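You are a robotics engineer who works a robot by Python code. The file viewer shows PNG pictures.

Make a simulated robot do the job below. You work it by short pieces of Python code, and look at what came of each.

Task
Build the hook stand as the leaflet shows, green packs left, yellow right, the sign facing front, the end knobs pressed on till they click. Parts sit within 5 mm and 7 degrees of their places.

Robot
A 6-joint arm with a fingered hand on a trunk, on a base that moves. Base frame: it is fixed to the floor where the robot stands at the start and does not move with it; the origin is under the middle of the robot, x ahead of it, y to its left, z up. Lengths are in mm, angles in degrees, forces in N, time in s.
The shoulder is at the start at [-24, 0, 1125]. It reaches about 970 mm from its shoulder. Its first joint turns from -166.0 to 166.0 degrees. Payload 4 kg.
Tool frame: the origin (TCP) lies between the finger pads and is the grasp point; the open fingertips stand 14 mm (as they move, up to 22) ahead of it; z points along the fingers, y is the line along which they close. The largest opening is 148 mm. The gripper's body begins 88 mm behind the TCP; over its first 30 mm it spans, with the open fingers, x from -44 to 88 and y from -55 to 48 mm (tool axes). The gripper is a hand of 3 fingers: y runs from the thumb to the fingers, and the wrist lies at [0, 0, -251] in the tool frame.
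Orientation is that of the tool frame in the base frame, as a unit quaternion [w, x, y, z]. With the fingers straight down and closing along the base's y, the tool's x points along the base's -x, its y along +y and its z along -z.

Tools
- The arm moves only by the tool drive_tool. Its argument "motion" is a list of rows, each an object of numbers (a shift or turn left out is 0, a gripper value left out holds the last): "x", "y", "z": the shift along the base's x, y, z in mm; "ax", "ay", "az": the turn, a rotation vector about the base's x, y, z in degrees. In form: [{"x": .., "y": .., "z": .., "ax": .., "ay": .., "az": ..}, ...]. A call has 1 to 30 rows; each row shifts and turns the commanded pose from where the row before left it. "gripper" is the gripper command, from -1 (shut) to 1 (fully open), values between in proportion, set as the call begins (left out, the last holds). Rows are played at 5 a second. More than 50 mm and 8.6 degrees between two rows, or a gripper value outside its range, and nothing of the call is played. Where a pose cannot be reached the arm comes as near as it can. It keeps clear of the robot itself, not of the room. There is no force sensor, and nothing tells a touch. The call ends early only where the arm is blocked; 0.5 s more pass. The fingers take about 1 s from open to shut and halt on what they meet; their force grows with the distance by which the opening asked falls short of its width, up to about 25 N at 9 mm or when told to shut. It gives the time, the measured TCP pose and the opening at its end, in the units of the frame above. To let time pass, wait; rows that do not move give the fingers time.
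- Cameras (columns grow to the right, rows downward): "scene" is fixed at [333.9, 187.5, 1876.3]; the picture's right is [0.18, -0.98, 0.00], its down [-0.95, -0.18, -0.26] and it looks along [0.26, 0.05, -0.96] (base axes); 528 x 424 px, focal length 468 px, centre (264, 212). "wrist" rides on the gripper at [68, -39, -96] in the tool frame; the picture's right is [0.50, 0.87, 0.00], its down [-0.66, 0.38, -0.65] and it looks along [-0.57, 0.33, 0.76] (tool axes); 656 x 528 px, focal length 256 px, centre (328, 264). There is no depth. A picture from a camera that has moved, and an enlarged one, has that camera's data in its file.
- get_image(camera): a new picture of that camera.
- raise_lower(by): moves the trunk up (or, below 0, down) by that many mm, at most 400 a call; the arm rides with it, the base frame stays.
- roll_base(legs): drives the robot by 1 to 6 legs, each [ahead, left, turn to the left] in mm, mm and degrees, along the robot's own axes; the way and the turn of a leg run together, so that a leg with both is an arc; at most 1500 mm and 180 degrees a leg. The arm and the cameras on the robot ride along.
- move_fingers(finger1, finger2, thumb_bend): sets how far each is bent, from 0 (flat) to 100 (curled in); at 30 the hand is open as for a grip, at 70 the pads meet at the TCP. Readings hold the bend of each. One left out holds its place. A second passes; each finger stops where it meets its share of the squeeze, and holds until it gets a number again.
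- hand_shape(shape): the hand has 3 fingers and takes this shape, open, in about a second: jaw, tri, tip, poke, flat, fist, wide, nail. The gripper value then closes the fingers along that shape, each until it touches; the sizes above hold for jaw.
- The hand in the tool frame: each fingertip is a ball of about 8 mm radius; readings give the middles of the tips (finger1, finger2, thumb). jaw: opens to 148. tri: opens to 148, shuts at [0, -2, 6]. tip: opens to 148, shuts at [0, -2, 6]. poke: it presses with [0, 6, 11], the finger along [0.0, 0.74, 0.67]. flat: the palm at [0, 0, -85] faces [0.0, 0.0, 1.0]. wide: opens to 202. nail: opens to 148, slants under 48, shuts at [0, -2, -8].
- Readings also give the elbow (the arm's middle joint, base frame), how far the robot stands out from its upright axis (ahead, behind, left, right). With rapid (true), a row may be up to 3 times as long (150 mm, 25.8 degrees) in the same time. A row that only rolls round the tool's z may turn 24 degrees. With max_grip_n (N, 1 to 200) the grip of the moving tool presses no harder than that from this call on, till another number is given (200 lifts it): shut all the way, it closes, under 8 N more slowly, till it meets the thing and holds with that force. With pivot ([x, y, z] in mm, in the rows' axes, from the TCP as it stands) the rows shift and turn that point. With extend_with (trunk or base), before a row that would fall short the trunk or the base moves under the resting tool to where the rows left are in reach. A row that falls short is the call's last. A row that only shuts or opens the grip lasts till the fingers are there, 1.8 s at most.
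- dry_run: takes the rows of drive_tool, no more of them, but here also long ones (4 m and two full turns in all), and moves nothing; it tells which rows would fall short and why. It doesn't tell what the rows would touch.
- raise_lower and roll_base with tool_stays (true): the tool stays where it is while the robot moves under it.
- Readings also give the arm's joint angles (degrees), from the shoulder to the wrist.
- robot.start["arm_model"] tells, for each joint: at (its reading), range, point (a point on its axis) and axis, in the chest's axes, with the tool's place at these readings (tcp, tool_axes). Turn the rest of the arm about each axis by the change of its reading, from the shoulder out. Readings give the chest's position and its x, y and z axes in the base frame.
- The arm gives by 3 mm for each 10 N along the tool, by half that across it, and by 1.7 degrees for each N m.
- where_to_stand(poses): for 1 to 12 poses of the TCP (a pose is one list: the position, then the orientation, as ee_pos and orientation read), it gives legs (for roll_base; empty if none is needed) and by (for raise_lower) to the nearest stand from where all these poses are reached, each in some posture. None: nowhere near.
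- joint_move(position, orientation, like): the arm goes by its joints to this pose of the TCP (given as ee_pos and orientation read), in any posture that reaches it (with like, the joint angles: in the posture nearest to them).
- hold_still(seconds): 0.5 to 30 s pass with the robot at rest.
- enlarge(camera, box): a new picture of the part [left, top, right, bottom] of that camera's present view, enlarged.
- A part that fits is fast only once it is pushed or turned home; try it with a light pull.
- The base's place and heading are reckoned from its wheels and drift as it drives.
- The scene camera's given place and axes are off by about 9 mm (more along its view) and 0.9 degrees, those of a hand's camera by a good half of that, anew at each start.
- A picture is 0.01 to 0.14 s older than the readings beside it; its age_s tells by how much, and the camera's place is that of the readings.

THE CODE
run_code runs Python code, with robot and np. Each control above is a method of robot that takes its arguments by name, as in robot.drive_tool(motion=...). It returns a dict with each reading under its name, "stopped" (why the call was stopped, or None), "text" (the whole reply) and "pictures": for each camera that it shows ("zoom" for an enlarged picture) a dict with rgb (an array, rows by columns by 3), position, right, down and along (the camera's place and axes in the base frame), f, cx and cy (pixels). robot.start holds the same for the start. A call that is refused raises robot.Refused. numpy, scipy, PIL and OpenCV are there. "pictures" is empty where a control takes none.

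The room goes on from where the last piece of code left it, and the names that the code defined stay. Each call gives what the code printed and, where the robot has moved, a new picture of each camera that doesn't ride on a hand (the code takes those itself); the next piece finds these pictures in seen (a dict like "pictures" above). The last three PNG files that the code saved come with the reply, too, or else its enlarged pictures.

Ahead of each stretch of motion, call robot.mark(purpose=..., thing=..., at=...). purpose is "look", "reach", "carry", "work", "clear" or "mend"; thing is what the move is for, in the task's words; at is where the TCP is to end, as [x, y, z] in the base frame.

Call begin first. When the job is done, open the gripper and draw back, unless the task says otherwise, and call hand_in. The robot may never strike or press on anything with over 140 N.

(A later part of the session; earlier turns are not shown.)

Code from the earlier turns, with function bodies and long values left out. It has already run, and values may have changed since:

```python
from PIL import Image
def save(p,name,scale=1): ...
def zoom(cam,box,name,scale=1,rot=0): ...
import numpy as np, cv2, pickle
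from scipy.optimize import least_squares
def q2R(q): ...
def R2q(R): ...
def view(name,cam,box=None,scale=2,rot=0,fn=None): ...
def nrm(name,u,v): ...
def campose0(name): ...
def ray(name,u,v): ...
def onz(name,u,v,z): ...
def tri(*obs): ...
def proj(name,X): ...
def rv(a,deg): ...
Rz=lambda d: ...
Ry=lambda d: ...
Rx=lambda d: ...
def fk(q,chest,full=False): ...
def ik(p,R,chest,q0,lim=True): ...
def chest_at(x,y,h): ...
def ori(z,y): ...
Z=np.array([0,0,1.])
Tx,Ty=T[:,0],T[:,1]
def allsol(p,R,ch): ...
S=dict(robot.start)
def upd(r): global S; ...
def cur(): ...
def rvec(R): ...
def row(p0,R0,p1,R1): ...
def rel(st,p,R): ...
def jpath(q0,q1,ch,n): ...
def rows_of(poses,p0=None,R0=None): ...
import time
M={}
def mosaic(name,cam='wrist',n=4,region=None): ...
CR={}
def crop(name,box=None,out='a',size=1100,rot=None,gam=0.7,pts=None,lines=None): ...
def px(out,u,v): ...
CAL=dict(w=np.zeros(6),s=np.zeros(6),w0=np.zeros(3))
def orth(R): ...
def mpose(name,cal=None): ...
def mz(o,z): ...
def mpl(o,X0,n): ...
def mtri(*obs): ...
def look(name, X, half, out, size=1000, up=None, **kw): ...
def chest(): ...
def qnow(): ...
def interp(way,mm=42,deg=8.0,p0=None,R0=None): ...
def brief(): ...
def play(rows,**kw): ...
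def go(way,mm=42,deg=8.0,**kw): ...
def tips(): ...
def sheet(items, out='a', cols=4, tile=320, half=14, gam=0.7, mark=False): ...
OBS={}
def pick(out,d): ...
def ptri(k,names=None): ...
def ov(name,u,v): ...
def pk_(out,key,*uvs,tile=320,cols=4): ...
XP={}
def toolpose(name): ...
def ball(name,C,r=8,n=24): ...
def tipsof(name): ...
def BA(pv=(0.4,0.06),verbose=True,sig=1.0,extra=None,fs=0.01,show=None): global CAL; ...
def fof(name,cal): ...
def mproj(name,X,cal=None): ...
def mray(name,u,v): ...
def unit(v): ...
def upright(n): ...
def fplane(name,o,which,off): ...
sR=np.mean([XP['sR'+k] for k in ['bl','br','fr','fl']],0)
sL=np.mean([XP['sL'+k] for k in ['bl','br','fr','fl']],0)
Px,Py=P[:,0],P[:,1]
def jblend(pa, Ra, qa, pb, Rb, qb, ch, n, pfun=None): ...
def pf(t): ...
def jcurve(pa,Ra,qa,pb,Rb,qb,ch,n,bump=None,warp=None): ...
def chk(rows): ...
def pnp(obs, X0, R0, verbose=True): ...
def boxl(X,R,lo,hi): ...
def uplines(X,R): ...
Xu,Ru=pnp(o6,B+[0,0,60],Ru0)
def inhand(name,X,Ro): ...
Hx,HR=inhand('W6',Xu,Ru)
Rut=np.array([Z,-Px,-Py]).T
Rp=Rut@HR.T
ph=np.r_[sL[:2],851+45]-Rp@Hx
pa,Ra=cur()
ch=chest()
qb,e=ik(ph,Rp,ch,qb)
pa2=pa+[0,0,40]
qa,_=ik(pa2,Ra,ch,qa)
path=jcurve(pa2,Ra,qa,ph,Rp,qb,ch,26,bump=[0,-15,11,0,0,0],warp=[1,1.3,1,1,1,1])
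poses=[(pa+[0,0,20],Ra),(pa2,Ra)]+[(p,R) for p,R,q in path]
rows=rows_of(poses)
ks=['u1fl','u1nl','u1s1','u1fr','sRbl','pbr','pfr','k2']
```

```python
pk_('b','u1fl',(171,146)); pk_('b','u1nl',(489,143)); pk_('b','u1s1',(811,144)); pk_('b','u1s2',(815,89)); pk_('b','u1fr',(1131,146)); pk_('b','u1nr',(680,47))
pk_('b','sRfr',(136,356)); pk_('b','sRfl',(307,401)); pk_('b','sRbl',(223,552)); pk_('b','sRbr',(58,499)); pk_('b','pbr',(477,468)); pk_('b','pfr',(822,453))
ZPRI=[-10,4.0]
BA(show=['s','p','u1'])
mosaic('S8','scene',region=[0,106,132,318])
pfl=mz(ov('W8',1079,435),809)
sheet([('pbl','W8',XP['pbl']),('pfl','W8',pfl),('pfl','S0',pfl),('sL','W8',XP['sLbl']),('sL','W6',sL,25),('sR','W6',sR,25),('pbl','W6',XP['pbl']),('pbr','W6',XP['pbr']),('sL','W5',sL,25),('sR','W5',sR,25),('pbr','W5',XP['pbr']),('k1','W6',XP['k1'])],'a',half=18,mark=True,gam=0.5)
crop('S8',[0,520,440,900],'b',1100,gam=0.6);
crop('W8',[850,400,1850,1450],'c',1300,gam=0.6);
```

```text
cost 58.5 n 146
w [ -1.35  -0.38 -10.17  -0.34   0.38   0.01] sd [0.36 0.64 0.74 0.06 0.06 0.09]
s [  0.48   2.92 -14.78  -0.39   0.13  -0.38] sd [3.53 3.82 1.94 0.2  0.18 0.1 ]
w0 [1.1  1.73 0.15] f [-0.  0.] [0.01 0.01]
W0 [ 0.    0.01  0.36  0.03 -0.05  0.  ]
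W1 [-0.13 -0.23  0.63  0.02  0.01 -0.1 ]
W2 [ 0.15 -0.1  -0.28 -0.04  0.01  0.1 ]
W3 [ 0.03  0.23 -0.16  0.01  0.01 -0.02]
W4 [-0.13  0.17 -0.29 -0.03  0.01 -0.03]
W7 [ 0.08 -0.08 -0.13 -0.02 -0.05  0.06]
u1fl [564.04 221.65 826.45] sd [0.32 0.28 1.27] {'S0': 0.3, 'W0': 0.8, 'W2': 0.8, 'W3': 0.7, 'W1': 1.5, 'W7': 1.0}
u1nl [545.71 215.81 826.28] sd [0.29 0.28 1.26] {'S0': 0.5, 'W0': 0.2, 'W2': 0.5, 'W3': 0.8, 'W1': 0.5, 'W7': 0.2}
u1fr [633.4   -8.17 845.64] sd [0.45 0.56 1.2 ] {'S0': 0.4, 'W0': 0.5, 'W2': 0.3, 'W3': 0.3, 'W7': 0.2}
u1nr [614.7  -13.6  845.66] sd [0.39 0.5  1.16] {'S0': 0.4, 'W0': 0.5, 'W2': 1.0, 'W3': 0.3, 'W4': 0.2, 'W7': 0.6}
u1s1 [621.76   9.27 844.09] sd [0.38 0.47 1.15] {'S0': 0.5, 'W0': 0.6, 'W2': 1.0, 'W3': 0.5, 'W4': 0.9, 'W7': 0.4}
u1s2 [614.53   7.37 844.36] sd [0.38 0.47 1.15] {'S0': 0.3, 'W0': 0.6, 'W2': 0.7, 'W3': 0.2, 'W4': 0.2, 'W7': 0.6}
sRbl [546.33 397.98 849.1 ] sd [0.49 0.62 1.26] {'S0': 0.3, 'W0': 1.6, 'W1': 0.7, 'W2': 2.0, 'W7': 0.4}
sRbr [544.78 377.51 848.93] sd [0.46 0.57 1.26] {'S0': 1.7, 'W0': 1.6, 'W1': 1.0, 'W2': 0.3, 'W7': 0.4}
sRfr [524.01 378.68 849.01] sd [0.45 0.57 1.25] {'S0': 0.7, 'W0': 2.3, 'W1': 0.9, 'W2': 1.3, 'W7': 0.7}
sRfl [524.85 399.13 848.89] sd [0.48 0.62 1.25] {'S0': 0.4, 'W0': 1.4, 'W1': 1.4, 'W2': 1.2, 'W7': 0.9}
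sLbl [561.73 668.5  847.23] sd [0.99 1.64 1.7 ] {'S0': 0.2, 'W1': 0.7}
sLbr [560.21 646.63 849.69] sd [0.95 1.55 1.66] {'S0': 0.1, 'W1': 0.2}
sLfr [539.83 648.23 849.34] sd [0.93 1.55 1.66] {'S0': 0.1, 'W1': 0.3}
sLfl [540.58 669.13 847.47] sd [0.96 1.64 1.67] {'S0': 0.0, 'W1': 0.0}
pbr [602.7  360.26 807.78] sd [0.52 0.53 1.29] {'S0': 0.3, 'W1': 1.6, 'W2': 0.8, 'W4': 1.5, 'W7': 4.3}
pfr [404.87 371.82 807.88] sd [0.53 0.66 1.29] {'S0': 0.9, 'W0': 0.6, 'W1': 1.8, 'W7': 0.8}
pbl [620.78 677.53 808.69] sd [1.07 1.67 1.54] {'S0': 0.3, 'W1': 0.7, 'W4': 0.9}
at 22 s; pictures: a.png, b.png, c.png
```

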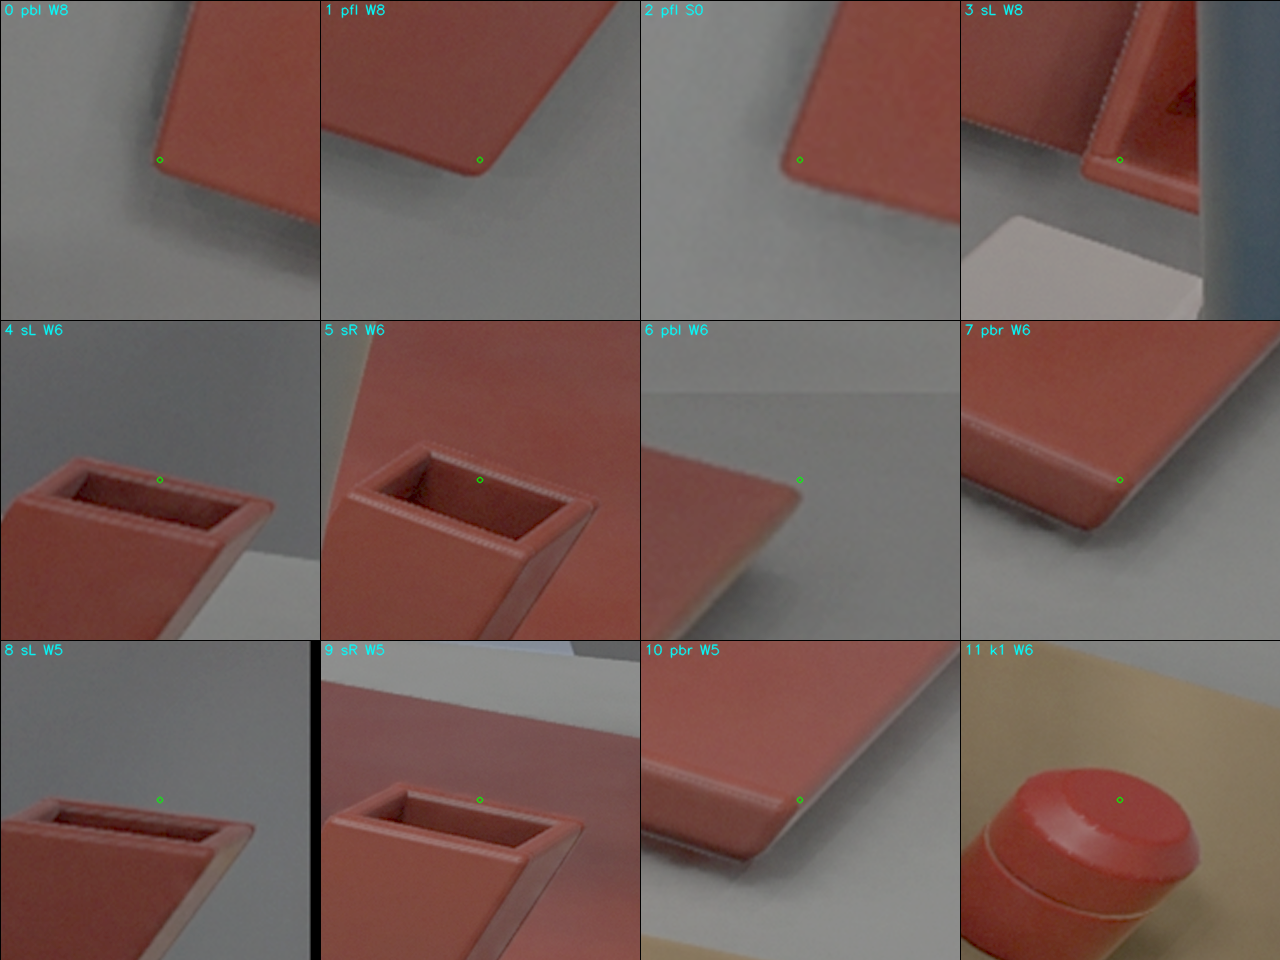

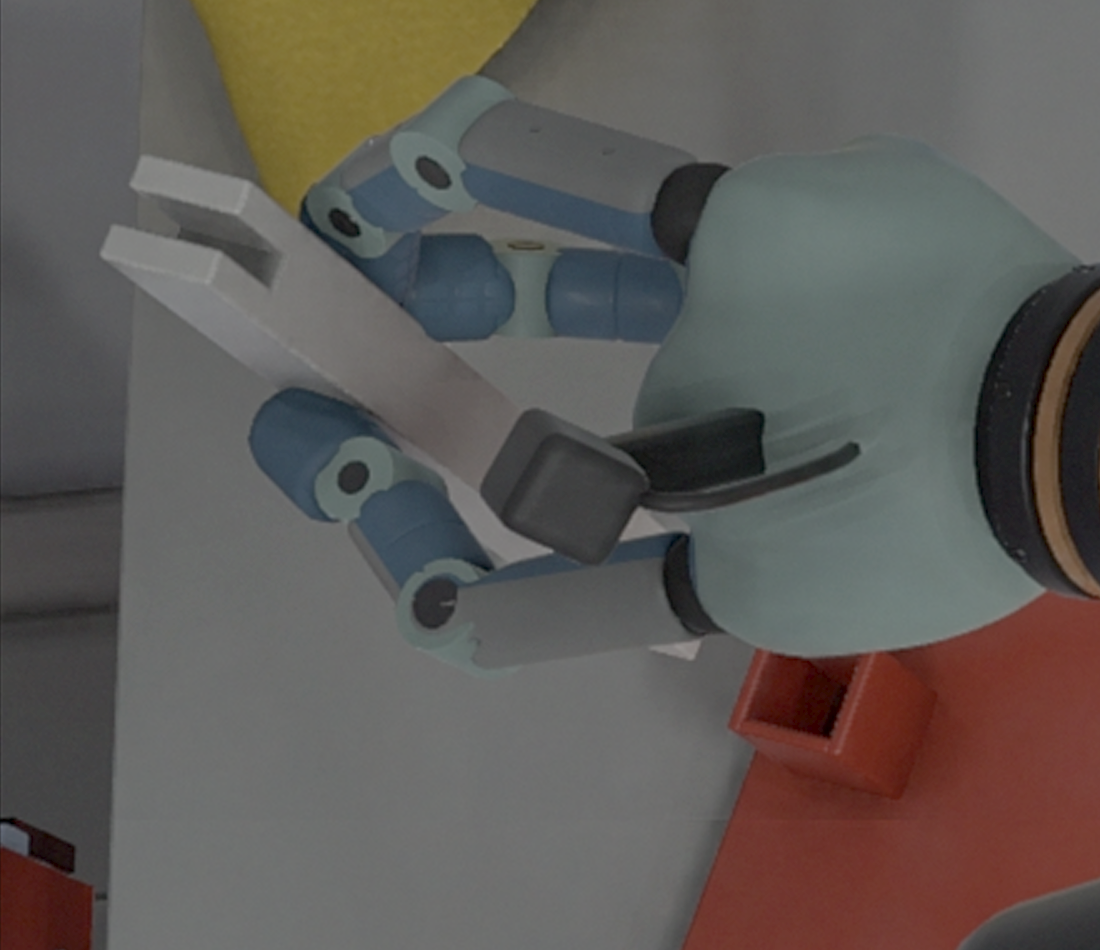

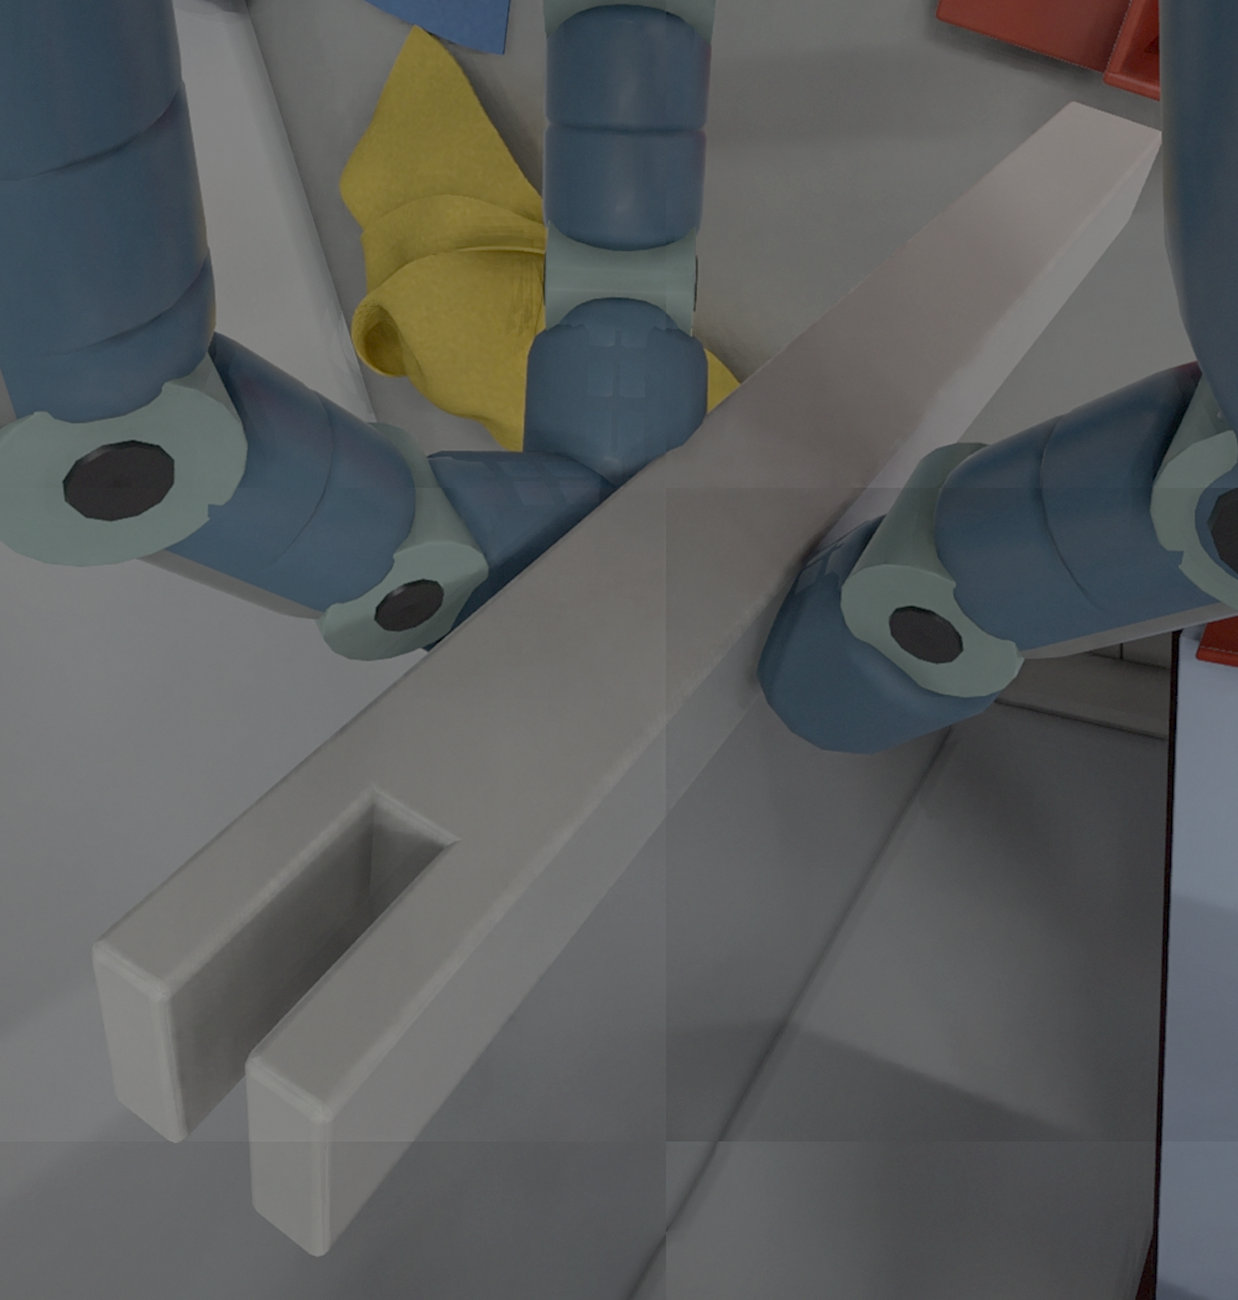

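```python
from scipy.ndimage import map_coordinates, gaussian_filter1d
def mosaic(name,cam='wrist',n=4,region=None):
    r=robot.get_image(camera=cam); p=r['pictures'][cam]; H,W=p['rgb'].shape[:2]
    big=np.array(Image.fromarray(p['rgb'].astype(np.uint8)).resize((W*n,H*n),Image.BICUBIC))
    w,h=W//n,H//n; yy,xx=np.mgrid[-1:1:H*1j,-1:1:W*1j]; r2=xx**2+yy**2*(H/W)**2
    for j in range(n):
        for i in range(n):
            if region is not None and (i*w>=region[2] or (i+1)*w<=region[0] or j*h>=region[3] or (j+1)*h<=region[1]): continue
            z=robot.enlarge(camera=cam,box=[i*w,j*h,(i+1)*w,(j+1)*h])['pictures']['zoom']
            t=z['rgb'].astype(np.float32); b=big[j*H:(j+1)*H,i*W:(i+1)*W].astype(np.float32)
            g=(cv2.GaussianBlur(b.mean(2),(0,0),25)+2)/(cv2.GaussianBlur(t.mean(2),(0,0),25)+2)
            big[j*H:(j+1)*H,i*W:(i+1)*W]=np.clip(t*g[...,None],0,255)
    M[name]=dict(cam=cam,img=big,f=z['f'],cx=p['cx']*n,cy=p['cy']*n,pos=np.array(p['position'],float),R=np.array([p['right'],p['down'],p['along']],float).T,S=dict(S),n=n)
    return M[name]
def hand_caps(name):
    s=M[name]['S']; p,R=toolpose(name); caps=[]
    for t,az in zip(s['fingertips'],(30,150,270)):
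        t=np.array(t,float); e=np.array([np.cos(np.radians(az)),np.sin(np.radians(az)),0]); r=t@e; lat=t-r*e-[0,0,t[2]]
        mid=np.interp(r,[8,24,46,82],[47,57,66,67]); dj=np.interp(r,[8,24,46,82],[22,33,54,80])
        k=41*e+[0,0,-91]; m=mid*e+[0,0,-46]+lat*.6; d=dj*e+[0,0,t[2]-19]+lat
        caps+=[(k,m,13),(m,d,12),(d,t,11.5)]
    caps.append((np.array([0,0,-125.]),np.array([0,0,-150.]),52))
    return [(p+R@a,p+R@b,r) for a,b,r in caps]
def hit_caps(c,X,caps):
    for a,b,r in caps:
        pts=a+np.linspace(0,1,8)[:,None]*(b-a); d=X-c; L=np.linalg.norm(d); d=d/L
        s=np.clip((pts-c)@d,0,L)
        if (np.linalg.norm(c+s[:,None]*d-pts,axis=1)<r).any(): return True
    return False
def hit_box(c,X,lo,hi):
    d=X-c
    with np.errstate(divide='ignore',invalid='ignore'):
        t1=(lo-c)/d; t2=(hi-c)/d
    tn=np.minimum(t1,t2).max(); tf=np.maximum(t1,t2).min()
    return tn<tf and tn<1 and tf>0
def bpoint(b,ax,s1,s2,t,n):
    lo,hi,rb=np.asarray(b[0],float),np.asarray(b[1],float),b[2]; o=[i for i in range(3) if i!=ax]; m=np.zeros(3)
    m[ax]=lo[ax]+t*(hi[ax]-lo[ax]); m[o[0]]=hi[o[0]]-rb if s1>0 else lo[o[0]]+rb; m[o[1]]=hi[o[1]]-rb if s2>0 else lo[o[1]]+rb
    return m+rb*n
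def samples(name,objs,which,step,hand=True,keep=None):
    c,_=mpose(name); out=[]; caps=hand_caps(name) if hand else []; Hh,Ww=M[name]['img'].shape[:2]
    for oi in which:
        X,R,boxes=objs[oi]; cl=R.T@(c-X)
        for bi,b in enumerate(boxes):
            lo,hi,rb=np.asarray(b[0],float),np.asarray(b[1],float),b[2]
            for ax in range(3):
                o=[i for i in range(3) if i!=ax]; Ln=hi[ax]-lo[ax]
                if len(b)>3 and ax not in b[3]: continue
                if Ln<2*rb+1.5 and len(b)<=3: continue
                for s1 in (-1,1):
                    for s2 in (-1,1):
                        m0=bpoint(b,ax,s1,s2,.5,np.zeros(3)); v=cl-m0; f1=v[o[0]]*s1>0; f2=v[o[1]]*s2>0
                        if f1==f2: continue
                        n=np.zeros(3); n[o[0]],n[o[1]]=-v[o[1]],v[o[0]]; n/=np.linalg.norm(n)
                        if n[o[0]]*s1+n[o[1]]*s2<0: n=-n
                        k=int(np.clip(Ln/step,2,14)); e=min(0.3,(min(rb,1)+0.8)/Ln)
                        for t in np.linspace(e,1-e,k):
                            Xw=X+R@bpoint(b,ax,s1,s2,t,n); Xo=Xw+R@n*0.5
                            if keep is not None and not keep(name,oi,bi,Xw): continue
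                            u=mproj(name,Xw)
                            if not(20<u[0]<Ww-20 and 20<u[1]<Hh-20): continue
                            if hit_caps(c,Xw,caps): continue
                            bad=False
                            for oj,(X2,R2,bx2) in enumerate(objs):
                                c2=R2.T@(c-X2); x2=R2.T@(Xo-X2)
                                if oj==oi: x2=c2+(x2-c2)*(1+25/np.linalg.norm(x2-c2))
                                for bj,b2 in enumerate(bx2):
                                    if (oj,bj)!=(oi,bi) and hit_box(c2,x2,np.asarray(b2[0],float),np.asarray(b2[1],float)): bad=True;break
                                if bad: break
                            if not bad: out.append((oi,bi,ax,s1,s2,t,n))
    return out
def find_edge(name,u,tn,W,thr=1.2):
    img=M[name]['img']; nr=np.array([-tn[1],tn[0]]); s=np.arange(-W-3,W+3.01,0.5); tt=np.arange(-3,3.1,1)
    pts=u-.5+s[:,None,None]*nr+tt[None,:,None]*tn
    prof=cv2.remap(img,pts[...,0].astype(np.float32),pts[...,1].astype(np.float32),cv2.INTER_LINEAR).astype(float).mean(1)
    g=np.linalg.norm(gaussian_filter1d(prof,1.6,axis=0,order=1),axis=1)*2
    sc=g*np.exp(-.5*(s/W)**2); sc[:5]=0; sc[-5:]=0; i=int(sc.argmax())
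    while 0<i<len(g)-1 and g[i+1]>g[i]: i+=1
    while 0<i<len(g)-1 and g[i-1]>g[i]: i-=1
    if i<=1 or i>=len(g)-2 or g[i]<thr: return None
    d=0.5*(g[i-1]-g[i+1])/(g[i-1]-2*g[i]+g[i+1]-1e-9)
    return u+(s[i]+0.5*d)*nr,nr,g[i]
EF={}
def efit(model,x0,views,prior,Ws=(10,6,4,3),step=5,which=None,keep=None,pts=None,vs=None,verbose=True):
    # model(x)->list of (X,R,boxes); prior: sigma for each x; vs: (mm,deg) lets each view's pose give a little
    x0=np.array(x0,float); nx=len(x0); prior=np.asarray(prior,float)
    base={v:np.array(CAL.get(v,np.zeros(6))) for v in views}; y=np.r_[x0,np.concatenate([base[v] for v in views])] if vs else x0.copy()
    def calof(y):
        if not vs: return CAL
        c=dict(CAL)
        for i,v in enumerate(views): c[v]=y[nx+6*i:nx+6*i+6]
        return c
    for W in Ws:
        if vs: CAL.update({v:calof(y)[v] for v in views})
        objs=model(y[:nx]); D={}
        for v in views:
            D[v]=[]
            for sm in samples(v,objs,which if which is not None else range(len(objs)),step,keep=keep):
                oi,bi,ax,s1,s2,t,n=sm; X,R,bx=objs[oi]; Xw=X+R@bpoint(bx[bi],ax,s1,s2,t,n); u=mproj(v,Xw); tn=mproj(v,Xw+R[:,ax])-u
                if np.linalg.norm(tn)<0.25: continue
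                e=find_edge(v,u,unit(tn),W*(1 if M[v]['cam']=='wrist' else .5)+.5)
                if e is not None: D[v].append((sm,*e))
        def f(y):
            ob=model(y[:nx]); c=calof(y); r=[(y[:nx]-x0)/prior]
            for v in views:
                if not D[v]: continue
                Xs=np.array([ob[s[0]][0]+ob[s[0]][1]@bpoint(ob[s[0]][2][s[1]],*s[2:]) for s,*_ in D[v]])
                e=((mproj(v,Xs,c)-np.array([d[1] for d in D[v]]))*np.array([d[2] for d in D[v]])).sum(1)/(1.0 if M[v]['cam']=='wrist' else .5)
                k=max(1.0,W/4); r.append(np.sign(e)*k*np.sqrt(np.log1p((e/k)**2)))
            if vs: r+=[np.r_[c[v][:3]/vs[0],c[v][3:]/vs[1]] for v in views]
            if pts: r+=[(mproj(o[0],ob[oi][0]+ob[oi][1]@np.asarray(m,float),c)-o[1:])/(3 if M[o[0]]['cam']=='wrist' else 1) for oi,m,o in pts]
            return np.concatenate(r)
        s=least_squares(f,y,x_scale='jac',max_nfev=25); y=s.x
    if vs: CAL.update({v:calof(y)[v] for v in views})
    sd=np.sqrt(np.diag(np.linalg.inv(s.jac.T@s.jac)))
    EF.update(D=D,objs=model(y[:nx]))
    if verbose:
        print('x',y[:nx],'\nsd',sd[:nx]); i=nx
        for v in views:
            e=s.fun[i:i+len(D[v])]; i+=len(D[v]); print('  ',v,len(e),'med',np.median(np.abs(e)).round(2) if len(e) else None,CAL[v] if vs else '')
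    return y[:nx]
def olines(objs): return [l for X,R,bx in objs for b in bx for l in boxl(X,R,b[0],b[1])]
def showfit(name,X,half,out,size=900,objs=None,**kw):
    o=look(name,X,half,out,size,**kw); _,L,t=CR[out]; Li=np.linalg.inv(L); objs=objs or EF['objs']
    for sm in samples(name,objs,range(len(objs)),2):
        X0,R,bx=objs[sm[0]]; u=Li@(mproj(name,X0+R@bpoint(bx[sm[1]],*sm[2:]))-t)-.5
        if np.abs(u).max()<3000: cv2.circle(o,(int(u[0]*16),int(u[1]*16)),20,(0,255,0),-1,cv2.LINE_AA,4)
    Image.fromarray(o).save(out+'.png'); return o
def dR(d): return cv2.Rodrigues(np.radians(np.asarray(d,float)))[0]
UP=[([0,-10,-10],[220,10,10],0.8),([219,-10,-10],[240,-3.8,10],0.8),([219,3.8,-10],[240,10,10],0.8)]
o8=[([240,-10,10],px('c',93,946)),([240,-3.8,10],px('c',165,992)),([240,3.8,10],px('c',248,1062)),([240,10,10],px('c',328,1110)),([240,10,-10],px('c',324,1257)),([240,-3.8,-10],px('c',181,1143)),([220,-3.8,10],px('c',375,792)),([220,3.8,10],px('c',457,842)),([0,-10,10],px('c',1073,101)),([0,10,10],px('c',1163,131)),([0,10,-10],px('c',1131,217)),
 ([240,-10,-10],px('b',143,155)),([240,10,-10],px('b',99,254)),([240,10,10],px('b',209,281)),([0,10,10],px('b',692,659))]
Xu,Ru=pnp(o8,np.r_[sL[:2],896],Rut); print(Xu,rvec(Ru@Rut.T))
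def mup(x): return [(x[:3],dR(x[3:6])@Rut,[([0,-x[7],-x[7]],[x[6]-20,x[7],x[7]],.8),([x[6]-21,-x[7],-x[7]],[x[6],-x[8],x[7]],.8),([x[6]-21,x[8],-x[7]],[x[6],x[7],x[7]],.8)])]
t0=time.time(); xu=efit(mup,np.r_[Xu,rvec(Ru@Rut.T),240,10,3.8],['W8','S8'],[5,5,5,3,3,3,.01,.01,.5],Ws=(6,4,3)); print(time.time()-t0)
showfit('W8',Xu+[0,0,190],55,'a',1200,gam=.6); showfit('S8',Xu+[0,0,140],70,'b',gam=.6);
```

```text
res [-0.1  4.9  2.4  0.4 -2.7  2.9 -0.3 -5.  -3.3 -1.6 -1.7 -0.4  1.5 -0.6  2.6 -1.5  1.7  2.  -2.9  0.7  1.6 -3.9  0.6 -5.   0.8 -2.6  1.8 -1.9  2.2 -0.2]
[552.63 670.96 896.16] [ 3.1  -0.41  0.25]
x [552.55 671.01 896.9    3.24  -0.39  -0.14 240.    10.     3.42] 
sd [0.08 0.12 0.05 0.04 0.02 0.27 0.01 0.01 0.06]
   W8 49 med 0.25 
   S8 34 med 1.93 
0.8107950687408447
at 22 s; pictures: a.png, b.png
```

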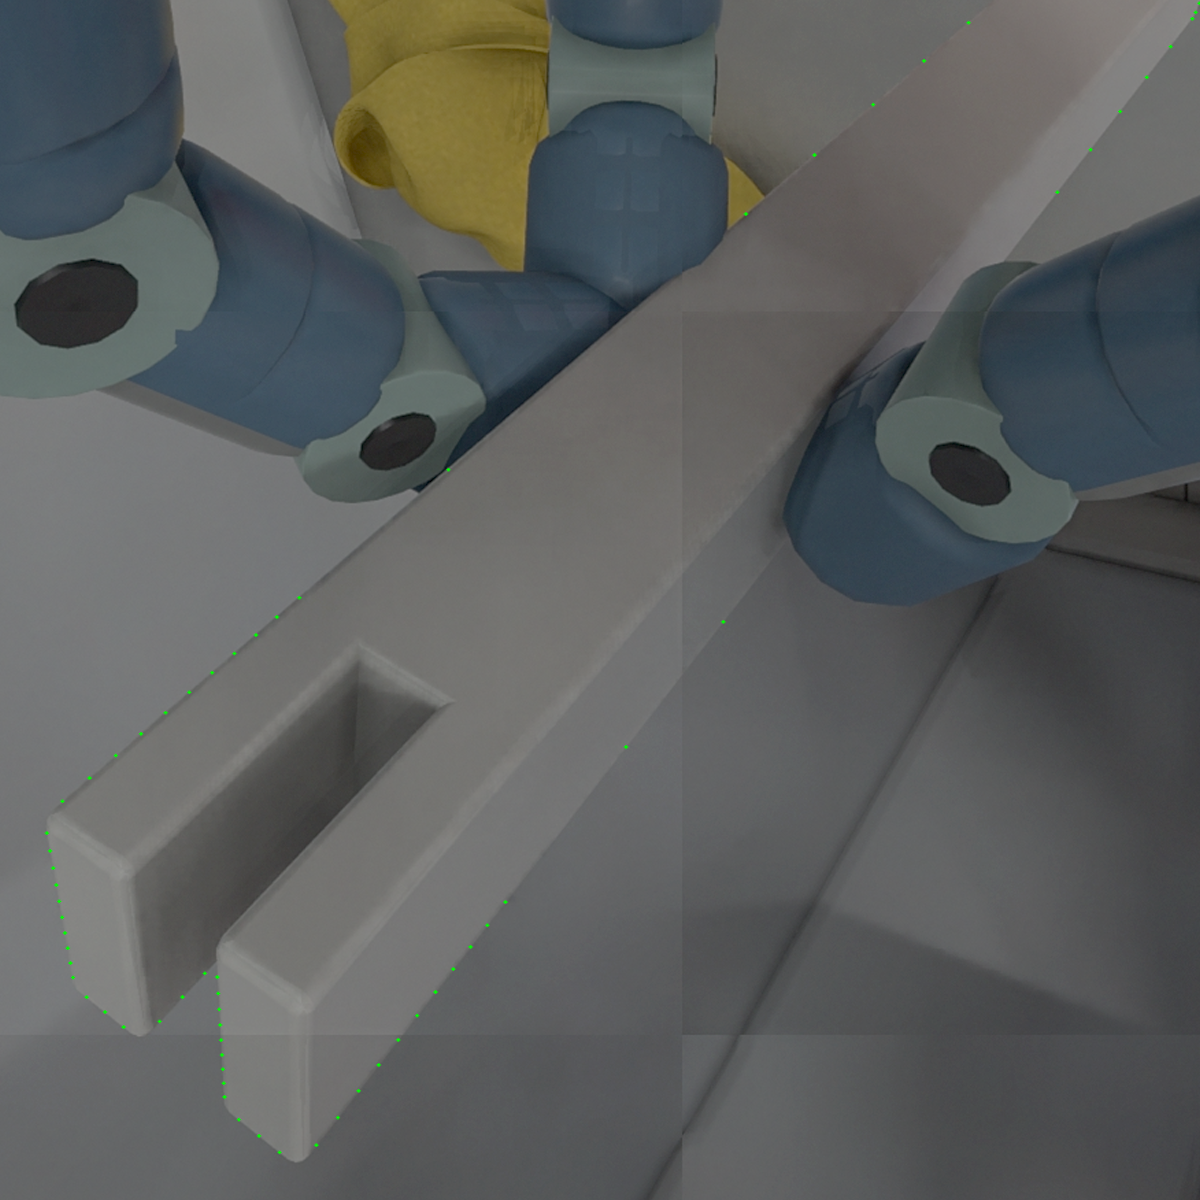

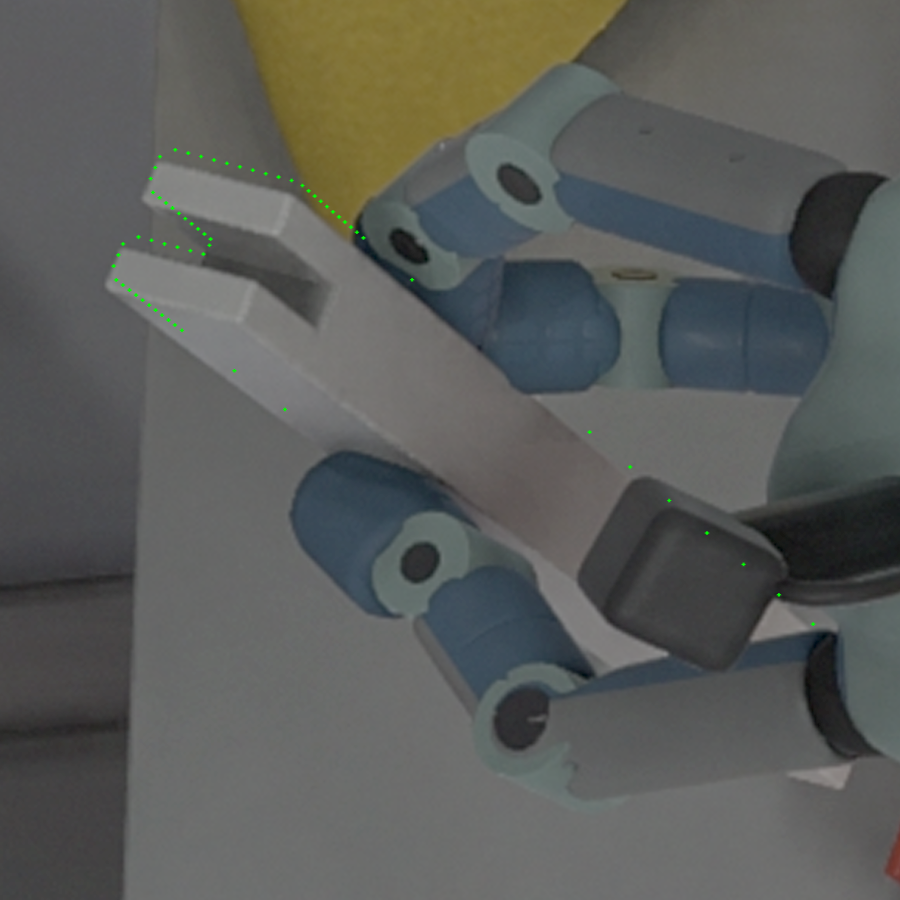

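```python
def gfit(model,x0,views,prior,Ws=(5,4,3),step=6,keep=None,vs=(0.45,0.06),usepts=True):
    x0=np.array(x0,float); nx=len(x0); prior=np.asarray(prior,float); wv=[v for v in views if M[v]['cam']=='wrist']
    y=np.r_[x0,CAL['w'],CAL['s'],CAL['w0'],np.concatenate([CAL.get(v,np.zeros(6)) for v in wv])]
    def calof(y):
        c=dict(CAL); c.update(w=y[nx:nx+6],s=y[nx+6:nx+12],w0=y[nx+12:nx+15])
        for i,v in enumerate(wv): c[v]=y[nx+15+6*i:nx+21+6*i]
        return c
    pk=[k for k in OBS if k[0] in 'kr' and len(OBS[k])>2] if usepts else []
    ny=len(y); y=np.r_[y,np.concatenate([XP[k] for k in pk])] if pk else y
    for W in Ws:
        CAL.update(calof(y)); objs=model(y[:nx]); D={}
        for v in views:
            D[v]=[]
            for sm in samples(v,objs,range(len(objs)),step,keep=keep):
                oi,bi,ax,s1,s2,t,n=sm; X,R,bx=objs[oi]; Xw=X+R@bpoint(bx[bi],ax,s1,s2,t,n); u=mproj(v,Xw); tn=mproj(v,Xw+R[:,ax])-u
                if np.linalg.norm(tn)<0.25: continue
                e=find_edge(v,u,unit(tn),W*(1 if M[v]['cam']=='wrist' else .7)+.5,thr=2)
                if e is not None: D[v].append((sm,*e))
        UV={v:(np.array([d[1] for d in D[v]]),np.array([d[2] for d in D[v]])) for v in views}
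        cache={}
        def f(y):
            kx=y[:nx].tobytes()
            if kx not in cache:
                if len(cache)>100: cache.clear()
                ob=model(y[:nx]); cache[kx]={v:np.array([ob[s[0]][0]+ob[s[0]][1]@bpoint(ob[s[0]][2][s[1]],*s[2:]) for s,*_ in D[v]]) for v in views}
            c=calof(y); r=[(y[:nx]-x0)/prior]
            for v in views:
                if not D[v]: continue
                e=((mproj(v,cache[kx][v],c)-UV[v][0])*UV[v][1]).sum(1)/(1.0 if M[v]['cam']=='wrist' else .6)
                k=max(1.0,W/4); r.append(np.sign(e)*k*np.sqrt(np.log1p((e/k)**2)))
            r+=[np.r_[c[v][:3]/vs[0],c[v][3:]/vs[1]] for v in wv]
            r+=[c['w'][:3]/[5,5,10],c['w'][3:]/0.6,c['s'][:3]/[9,9,20],c['s'][3:]/1.0,c['w0']/[6,6,0.6]]
            for i,k in enumerate(pk):
                r+=[(mproj(n,y[ny+3*i:ny+3*i+3],c)-q)/1.5 for n,q in OBS[k].items()]
            return np.concatenate(r)
        s=least_squares(f,y,x_scale='jac',max_nfev=12); y=s.x
    CAL.update(calof(y)); sd=np.sqrt(np.diag(np.linalg.inv(s.jac.T@s.jac))); EF.update(D=D,objs=model(y[:nx]))
    for i,k in enumerate(pk): XP[k]=y[ny+3*i:ny+3*i+3]
    print('x',y[:nx],'\nsd',sd[:nx]); print('w',CAL['w'],sd[nx:nx+6]); print('s',CAL['s'],sd[nx+6:nx+12]); i=nx
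    for v in views:
        e=s.fun[i:i+len(D[v])]; i+=len(D[v]); print('  ',v,len(e),'med',np.median(np.abs(e)).round(2) if len(e) else None,CAL.get(v,''))
    return y[:nx]
def sockb(yc,hi,ho,h,rb=1.0):
    return [([-ho,yc-ho,0],[ho,yc-hi,h],rb),([-ho,yc+hi,0],[ho,yc+ho,h],rb),([-ho,yc-hi-1,0],[-hi,yc+hi+1,h],rb),([hi,yc-hi-1,0],[ho,yc+hi+1,h],rb)]
def plateobj(x):
    X=np.array(x[:3]); R=Rz(x[3]); hs,hi,ho,h,xf,xb,hw,th=x[4:12]
    return (X,R,[([-xf,-hw,-th],[xb,hw,0],1.8)]+sockb(-hs,hi,ho,h)+sockb(hs,hi,ho,h))
def upb(L=240,hw=10,sl=3.45): return [([0,-hw,-hw],[L-20,hw,hw],.8),([L-21,-hw,-hw],[L,-sl,hw],.8),([L-21,sl,-hw],[L,hw,hw],.8)]
B1,a1,w1,up1_,_=upright('u1'); R1=np.array([a1,w1,up1_]).T
B2,a2,w2,up2_,_=upright('u2'); R2=np.array([a2,w2,up2_]).T
def mall(x):
    ub=upb(x[30],x[31])
    return [plateobj(x[:12]),(x[12:15],dR(x[15:18])@R1,ub),(x[18:21],dR(x[21:24])@R2,ub),(x[24:27],dR(x[27:30])@Rut,ub)]
def keep(v,oi,bi,X):
    if oi==2: return v in ('S0','W0','W1','W2','W3','W4')
    if oi==3: return v in ('S8','W8') and (v=='W8' or X[2]>1075)
    if v=='S8': return False
    return True
sR=np.mean([XP['sR'+k] for k in ['bl','br','fr','fl']],0); sL=np.mean([XP['sL'+k] for k in ['bl','br','fr','fl']],0); c=(sR+sL)/2
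x0=np.r_[c[0],c[1],808.5,-3.3,135,10.5,13.5,40,130,70,160,8,B1,0,0,0,B2,0,0,0,xu[:6],240,10]
pr=np.r_[2,2,2,1,1,.5,.5,1,2,2,2,1,[2,2,2,1,1,1]*3,1,.2]
t0=time.time(); xa=gfit(mall,x0,['S0','W0','W1','W2','W3','W4','W5','W6','W7','S8','W8'],pr,Ws=(8,5,3),keep=keep); print(time.time()-t0)
ims=[showfit(v,X,28,'a',500,gam=.55)[:499,:499] for v,X in [('W1',sR),('W2',sR),('W7',sR),('S0',sL),('W8',sL),('W6',sL)]]
Image.fromarray(np.vstack([np.hstack(ims[:3]),np.hstack(ims[3:])])).save('a.png')
```

```text
x [542.94 523.54 807.78  -3.26 135.33  10.19  13.9   40.01 130.08  70.05 160.08   7.7  555.54 217.95 815.78  -0.27   0.04  -0.04 485.52 191.58 826.    -0.02
  -0.36   0.03 552.1  671.49 895.88   3.3   -0.42  -0.27 240.56   9.98] 
sd [0.3  0.43 0.58 0.05 0.18 0.09 0.03 0.11 0.17 0.09 0.21 0.18 0.19 0.21 0.57 0.07 0.14 0.05 0.2  0.21 0.56 0.07 0.16 0.05 0.42 0.56 0.5  0.07 0.06 0.3  0.27
 0.02]
w [-1.49 -0.63 -9.63 -0.34  0.38 -0.  ] [0.26 0.34 0.38 0.03 0.04 0.04]
s [  2.56  -1.33 -14.26  -0.6    0.03  -0.41] [1.26 1.09 0.89 0.06 0.06 0.05]
   S0 212 med 0.19 
   W0 146 med 0.09 [ 0.01  0.01  0.04 -0.03 -0.03  0.  ]
   W1 108 med 0.17 [-0.23 -0.32  0.71  0.   -0.01 -0.08]
   W2 119 med 0.17 [ 0.29 -0.26 -0.15 -0.04 -0.    0.17]
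   W3 112 med 0.11 [ 0.36  0.31 -0.17 -0.01 -0.01  0.01]
   W4 130 med 0.15 [-0.07  0.66 -0.36 -0.11 -0.05 -0.  ]
   W5 70 med 0.26 [ 0.08  0.27 -0.04  0.06  0.02 -0.09]
   W6 86 med 0.2 [-0.37 -0.5   0.18  0.01 -0.    0.02]
   W7 80 med 0.25 [ 0.34 -0.21  0.11 -0.03 -0.04 -0.04]
   S8 23 med 0.24 
   W8 68 med 0.22 [-0.45  0.01 -0.19 -0.02  0.02 -0.03]
54.891780614852905
at 22 s; pictures: a.png
```

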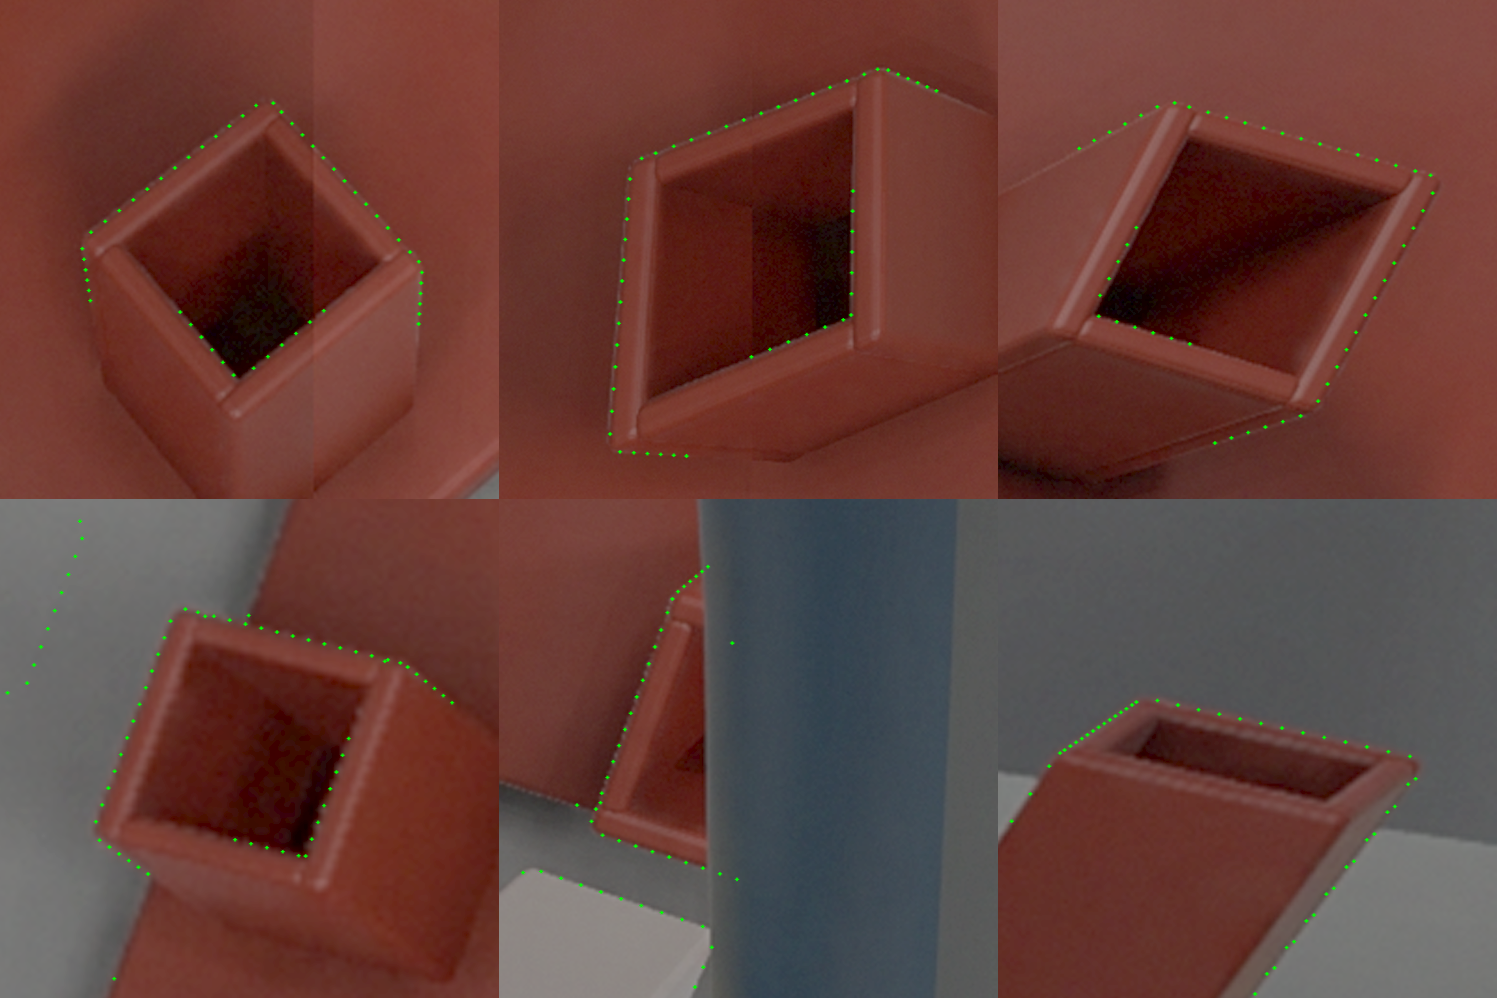

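```python
XPL=xa[:12].copy(); P=Rz(XPL[3]); Px,Py=P[:,0],P[:,1]; PC=XPL[:3].copy()
Rut0=Rut.copy()
Xu,Ru=xa[24:27],dR(xa[27:30])@Rut0
Rut=np.array([Z,-Px,-Py]).T
sL=PC+XPL[4]*Py+40*Z; sR=PC-XPL[4]*Py+40*Z; print(sL,sR)
def movobj(X,Ro,Xt,Rt,p=None,R=None):
    # tool pose that takes the held object from (X,Ro) to (Xt,Rt)
    if p is None: p,R=cur()
    D=Rt@Ro.T; return Xt+D@(p-X),D@R
Hx,HR=inhand('W8',Xu,Ru)
p1,R1_=movobj(Xu,Ru,sL+[0,0,20],Rut); p2,R2_=movobj(Xu,Ru,sL+[0,0,4],Rut)
robot.mark(purpose='carry',thing='upright',at=(p2-[0,0,44]).round().tolist())
go([(p1,R1_),(p2,R2_)],mm=16)
def snap(n,wreg=None,sreg=None):
    mosaic('W'+n,region=wreg)
    if sreg: mosaic('S'+n,'scene',region=sreg)
snap('9',None,[0,106,132,318])
def fit_up(n,Hx,HR,views,keep=None,Ws=(12,6,4,3)):
    p,R=toolpose('W'+n); X=p+R@Hx; Ro=R@HR
    # plate fixed; view pose free
    mod=lambda x:[(x[:3],dR(x[3:6])@Ro,upb(240.5)),plateobj(XPL)]
    x=efit(mod,np.r_[X,0,0,0],views,[3,3,3,3,3,3],Ws=Ws,vs=(.45,.06),keep=keep,step=3)
    return x[:3],dR(x[3:6])@Ro
Xu,Ru=fit_up('9',Hx,HR,['W9']); print('end - socket (plate axes)',P.T@(Xu-sL),'rot',P.T@rvec(Ru@Rut.T))
showfit('W9',sL,30,'a',gam=.55); showfit('S9',sL,30,'b',gam=.55);
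```

```text
[550.64 658.65 847.78] [535.24 388.44 847.78]
t 23.4 p [ 555.9  652.9 1024.9] z [0.01, 0.964, -0.267] y [1.0, -0.007, 0.012] gap 24.3 q [-13.2  31.7 116.7 -68.9 -62.4 111.9] stop None
x [551.51 657.43 851.5   -0.03  -0.13   0.31] 
sd [0.1  0.17 0.25 0.07 0.05 0.29]
   W9 98 med 0.29 [ 0.39  0.36 -0.28  0.02 -0.03 -0.03]
end - socket (plate axes) [ 0.94 -1.17  3.72] rot [-0.31 -0.02  0.47]
at 23 s; pictures: scene, a.png, b.png
```

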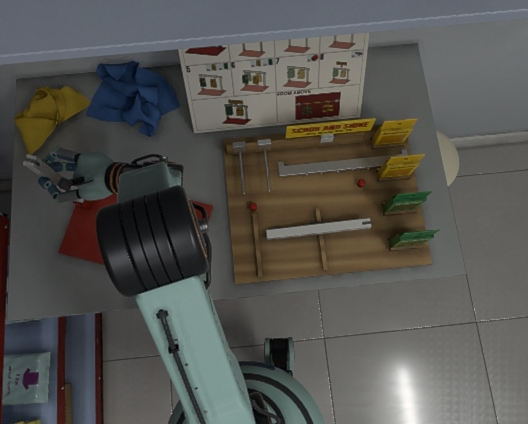

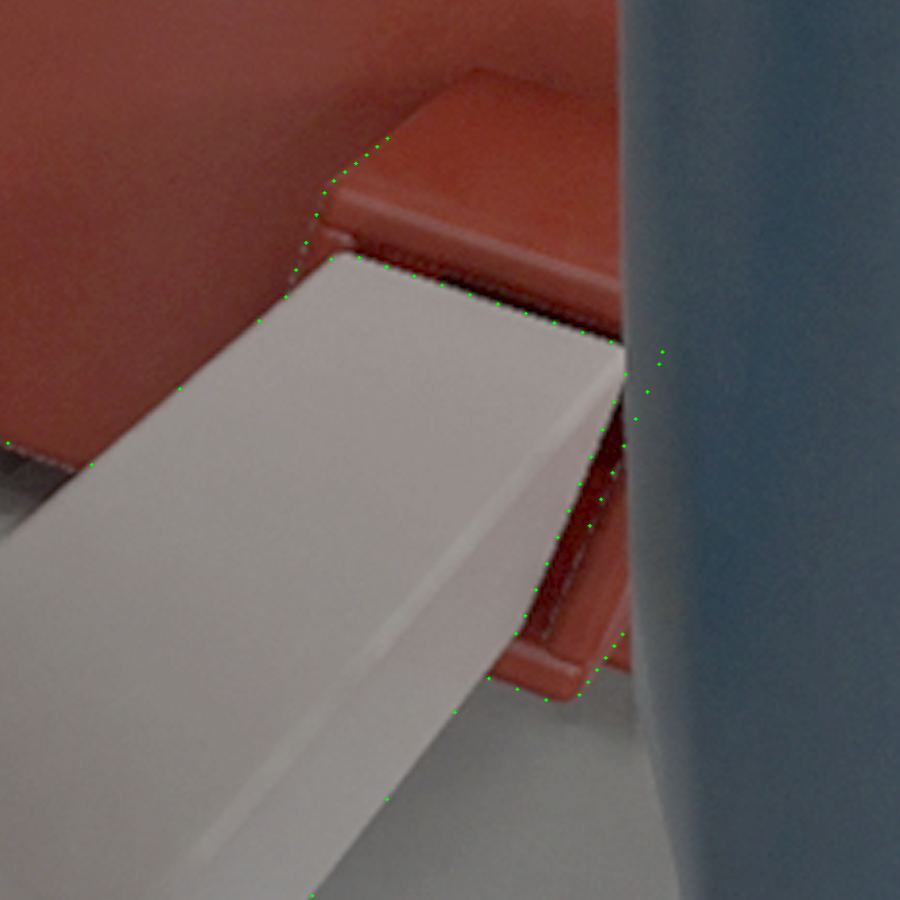

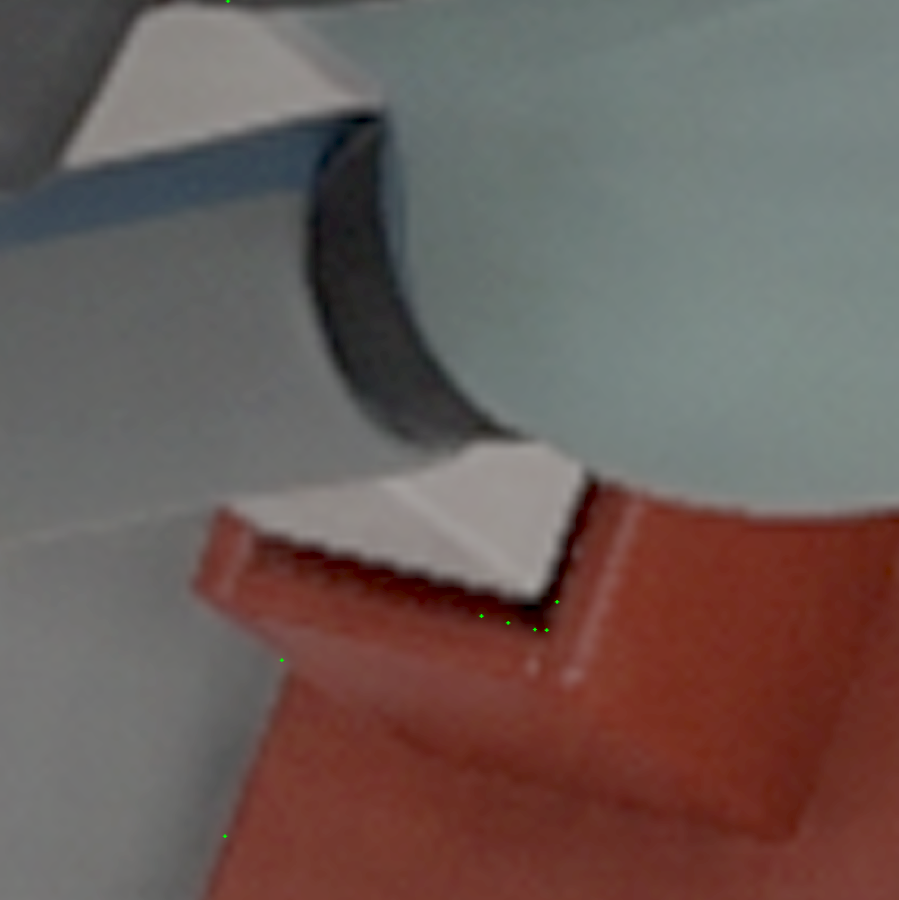

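```python
def nudge(d,rot=None,piv=None,n=1,**kw):
    p,R=cur(); d=np.asarray(d,float); rot=np.zeros(3) if rot is None else np.asarray(rot,float)
    if piv is not None: d=d+(dR(rot)-np.eye(3))@(p-piv)
    return play([dict(x=d[0]/n,y=d[1]/n,z=d[2]/n,ax=rot[0]/n,ay=rot[1]/n,az=rot[2]/n) for _ in range(n)],**kw)
Hx,HR=inhand('W9',Xu,Ru)
nudge(sL+[0,0,1.5]-Xu,rvec(Rut@Ru.T),Xu)
snap('10',None,[0,106,132,318])
Xu,Ru=fit_up('10',Hx,HR,['W10']); print('end - socket (plate axes)',P.T@(Xu-sL),'rot',P.T@rvec(Ru@Rut.T))
showfit('W10',sL,30,'a',gam=.55); look('S10',sL,30,'b',900,gam=.55,lines=olines(EF['objs'][:1]));
```

```text
t 23.8 p [ 556.1  653.  1022.5] z [0.019, 0.965, -0.26] y [1.0, -0.017, 0.012] gap 24.3 q [-13.3  32.1 117.1 -67.7 -63.  110.9] stop None
x [550.6  659.22 849.43   0.15   0.19  -0.14] 
sd [0.1  0.14 0.25 0.07 0.05 0.28]
   W10 101 med 0.22 [ 0.15  0.63 -0.06  0.03 -0.04 -0.01]
end - socket (plate axes) [-0.08  0.56  1.65] rot [ 0.24  0.19 -0.19]
at 24 s; pictures: scene, a.png, b.png
```

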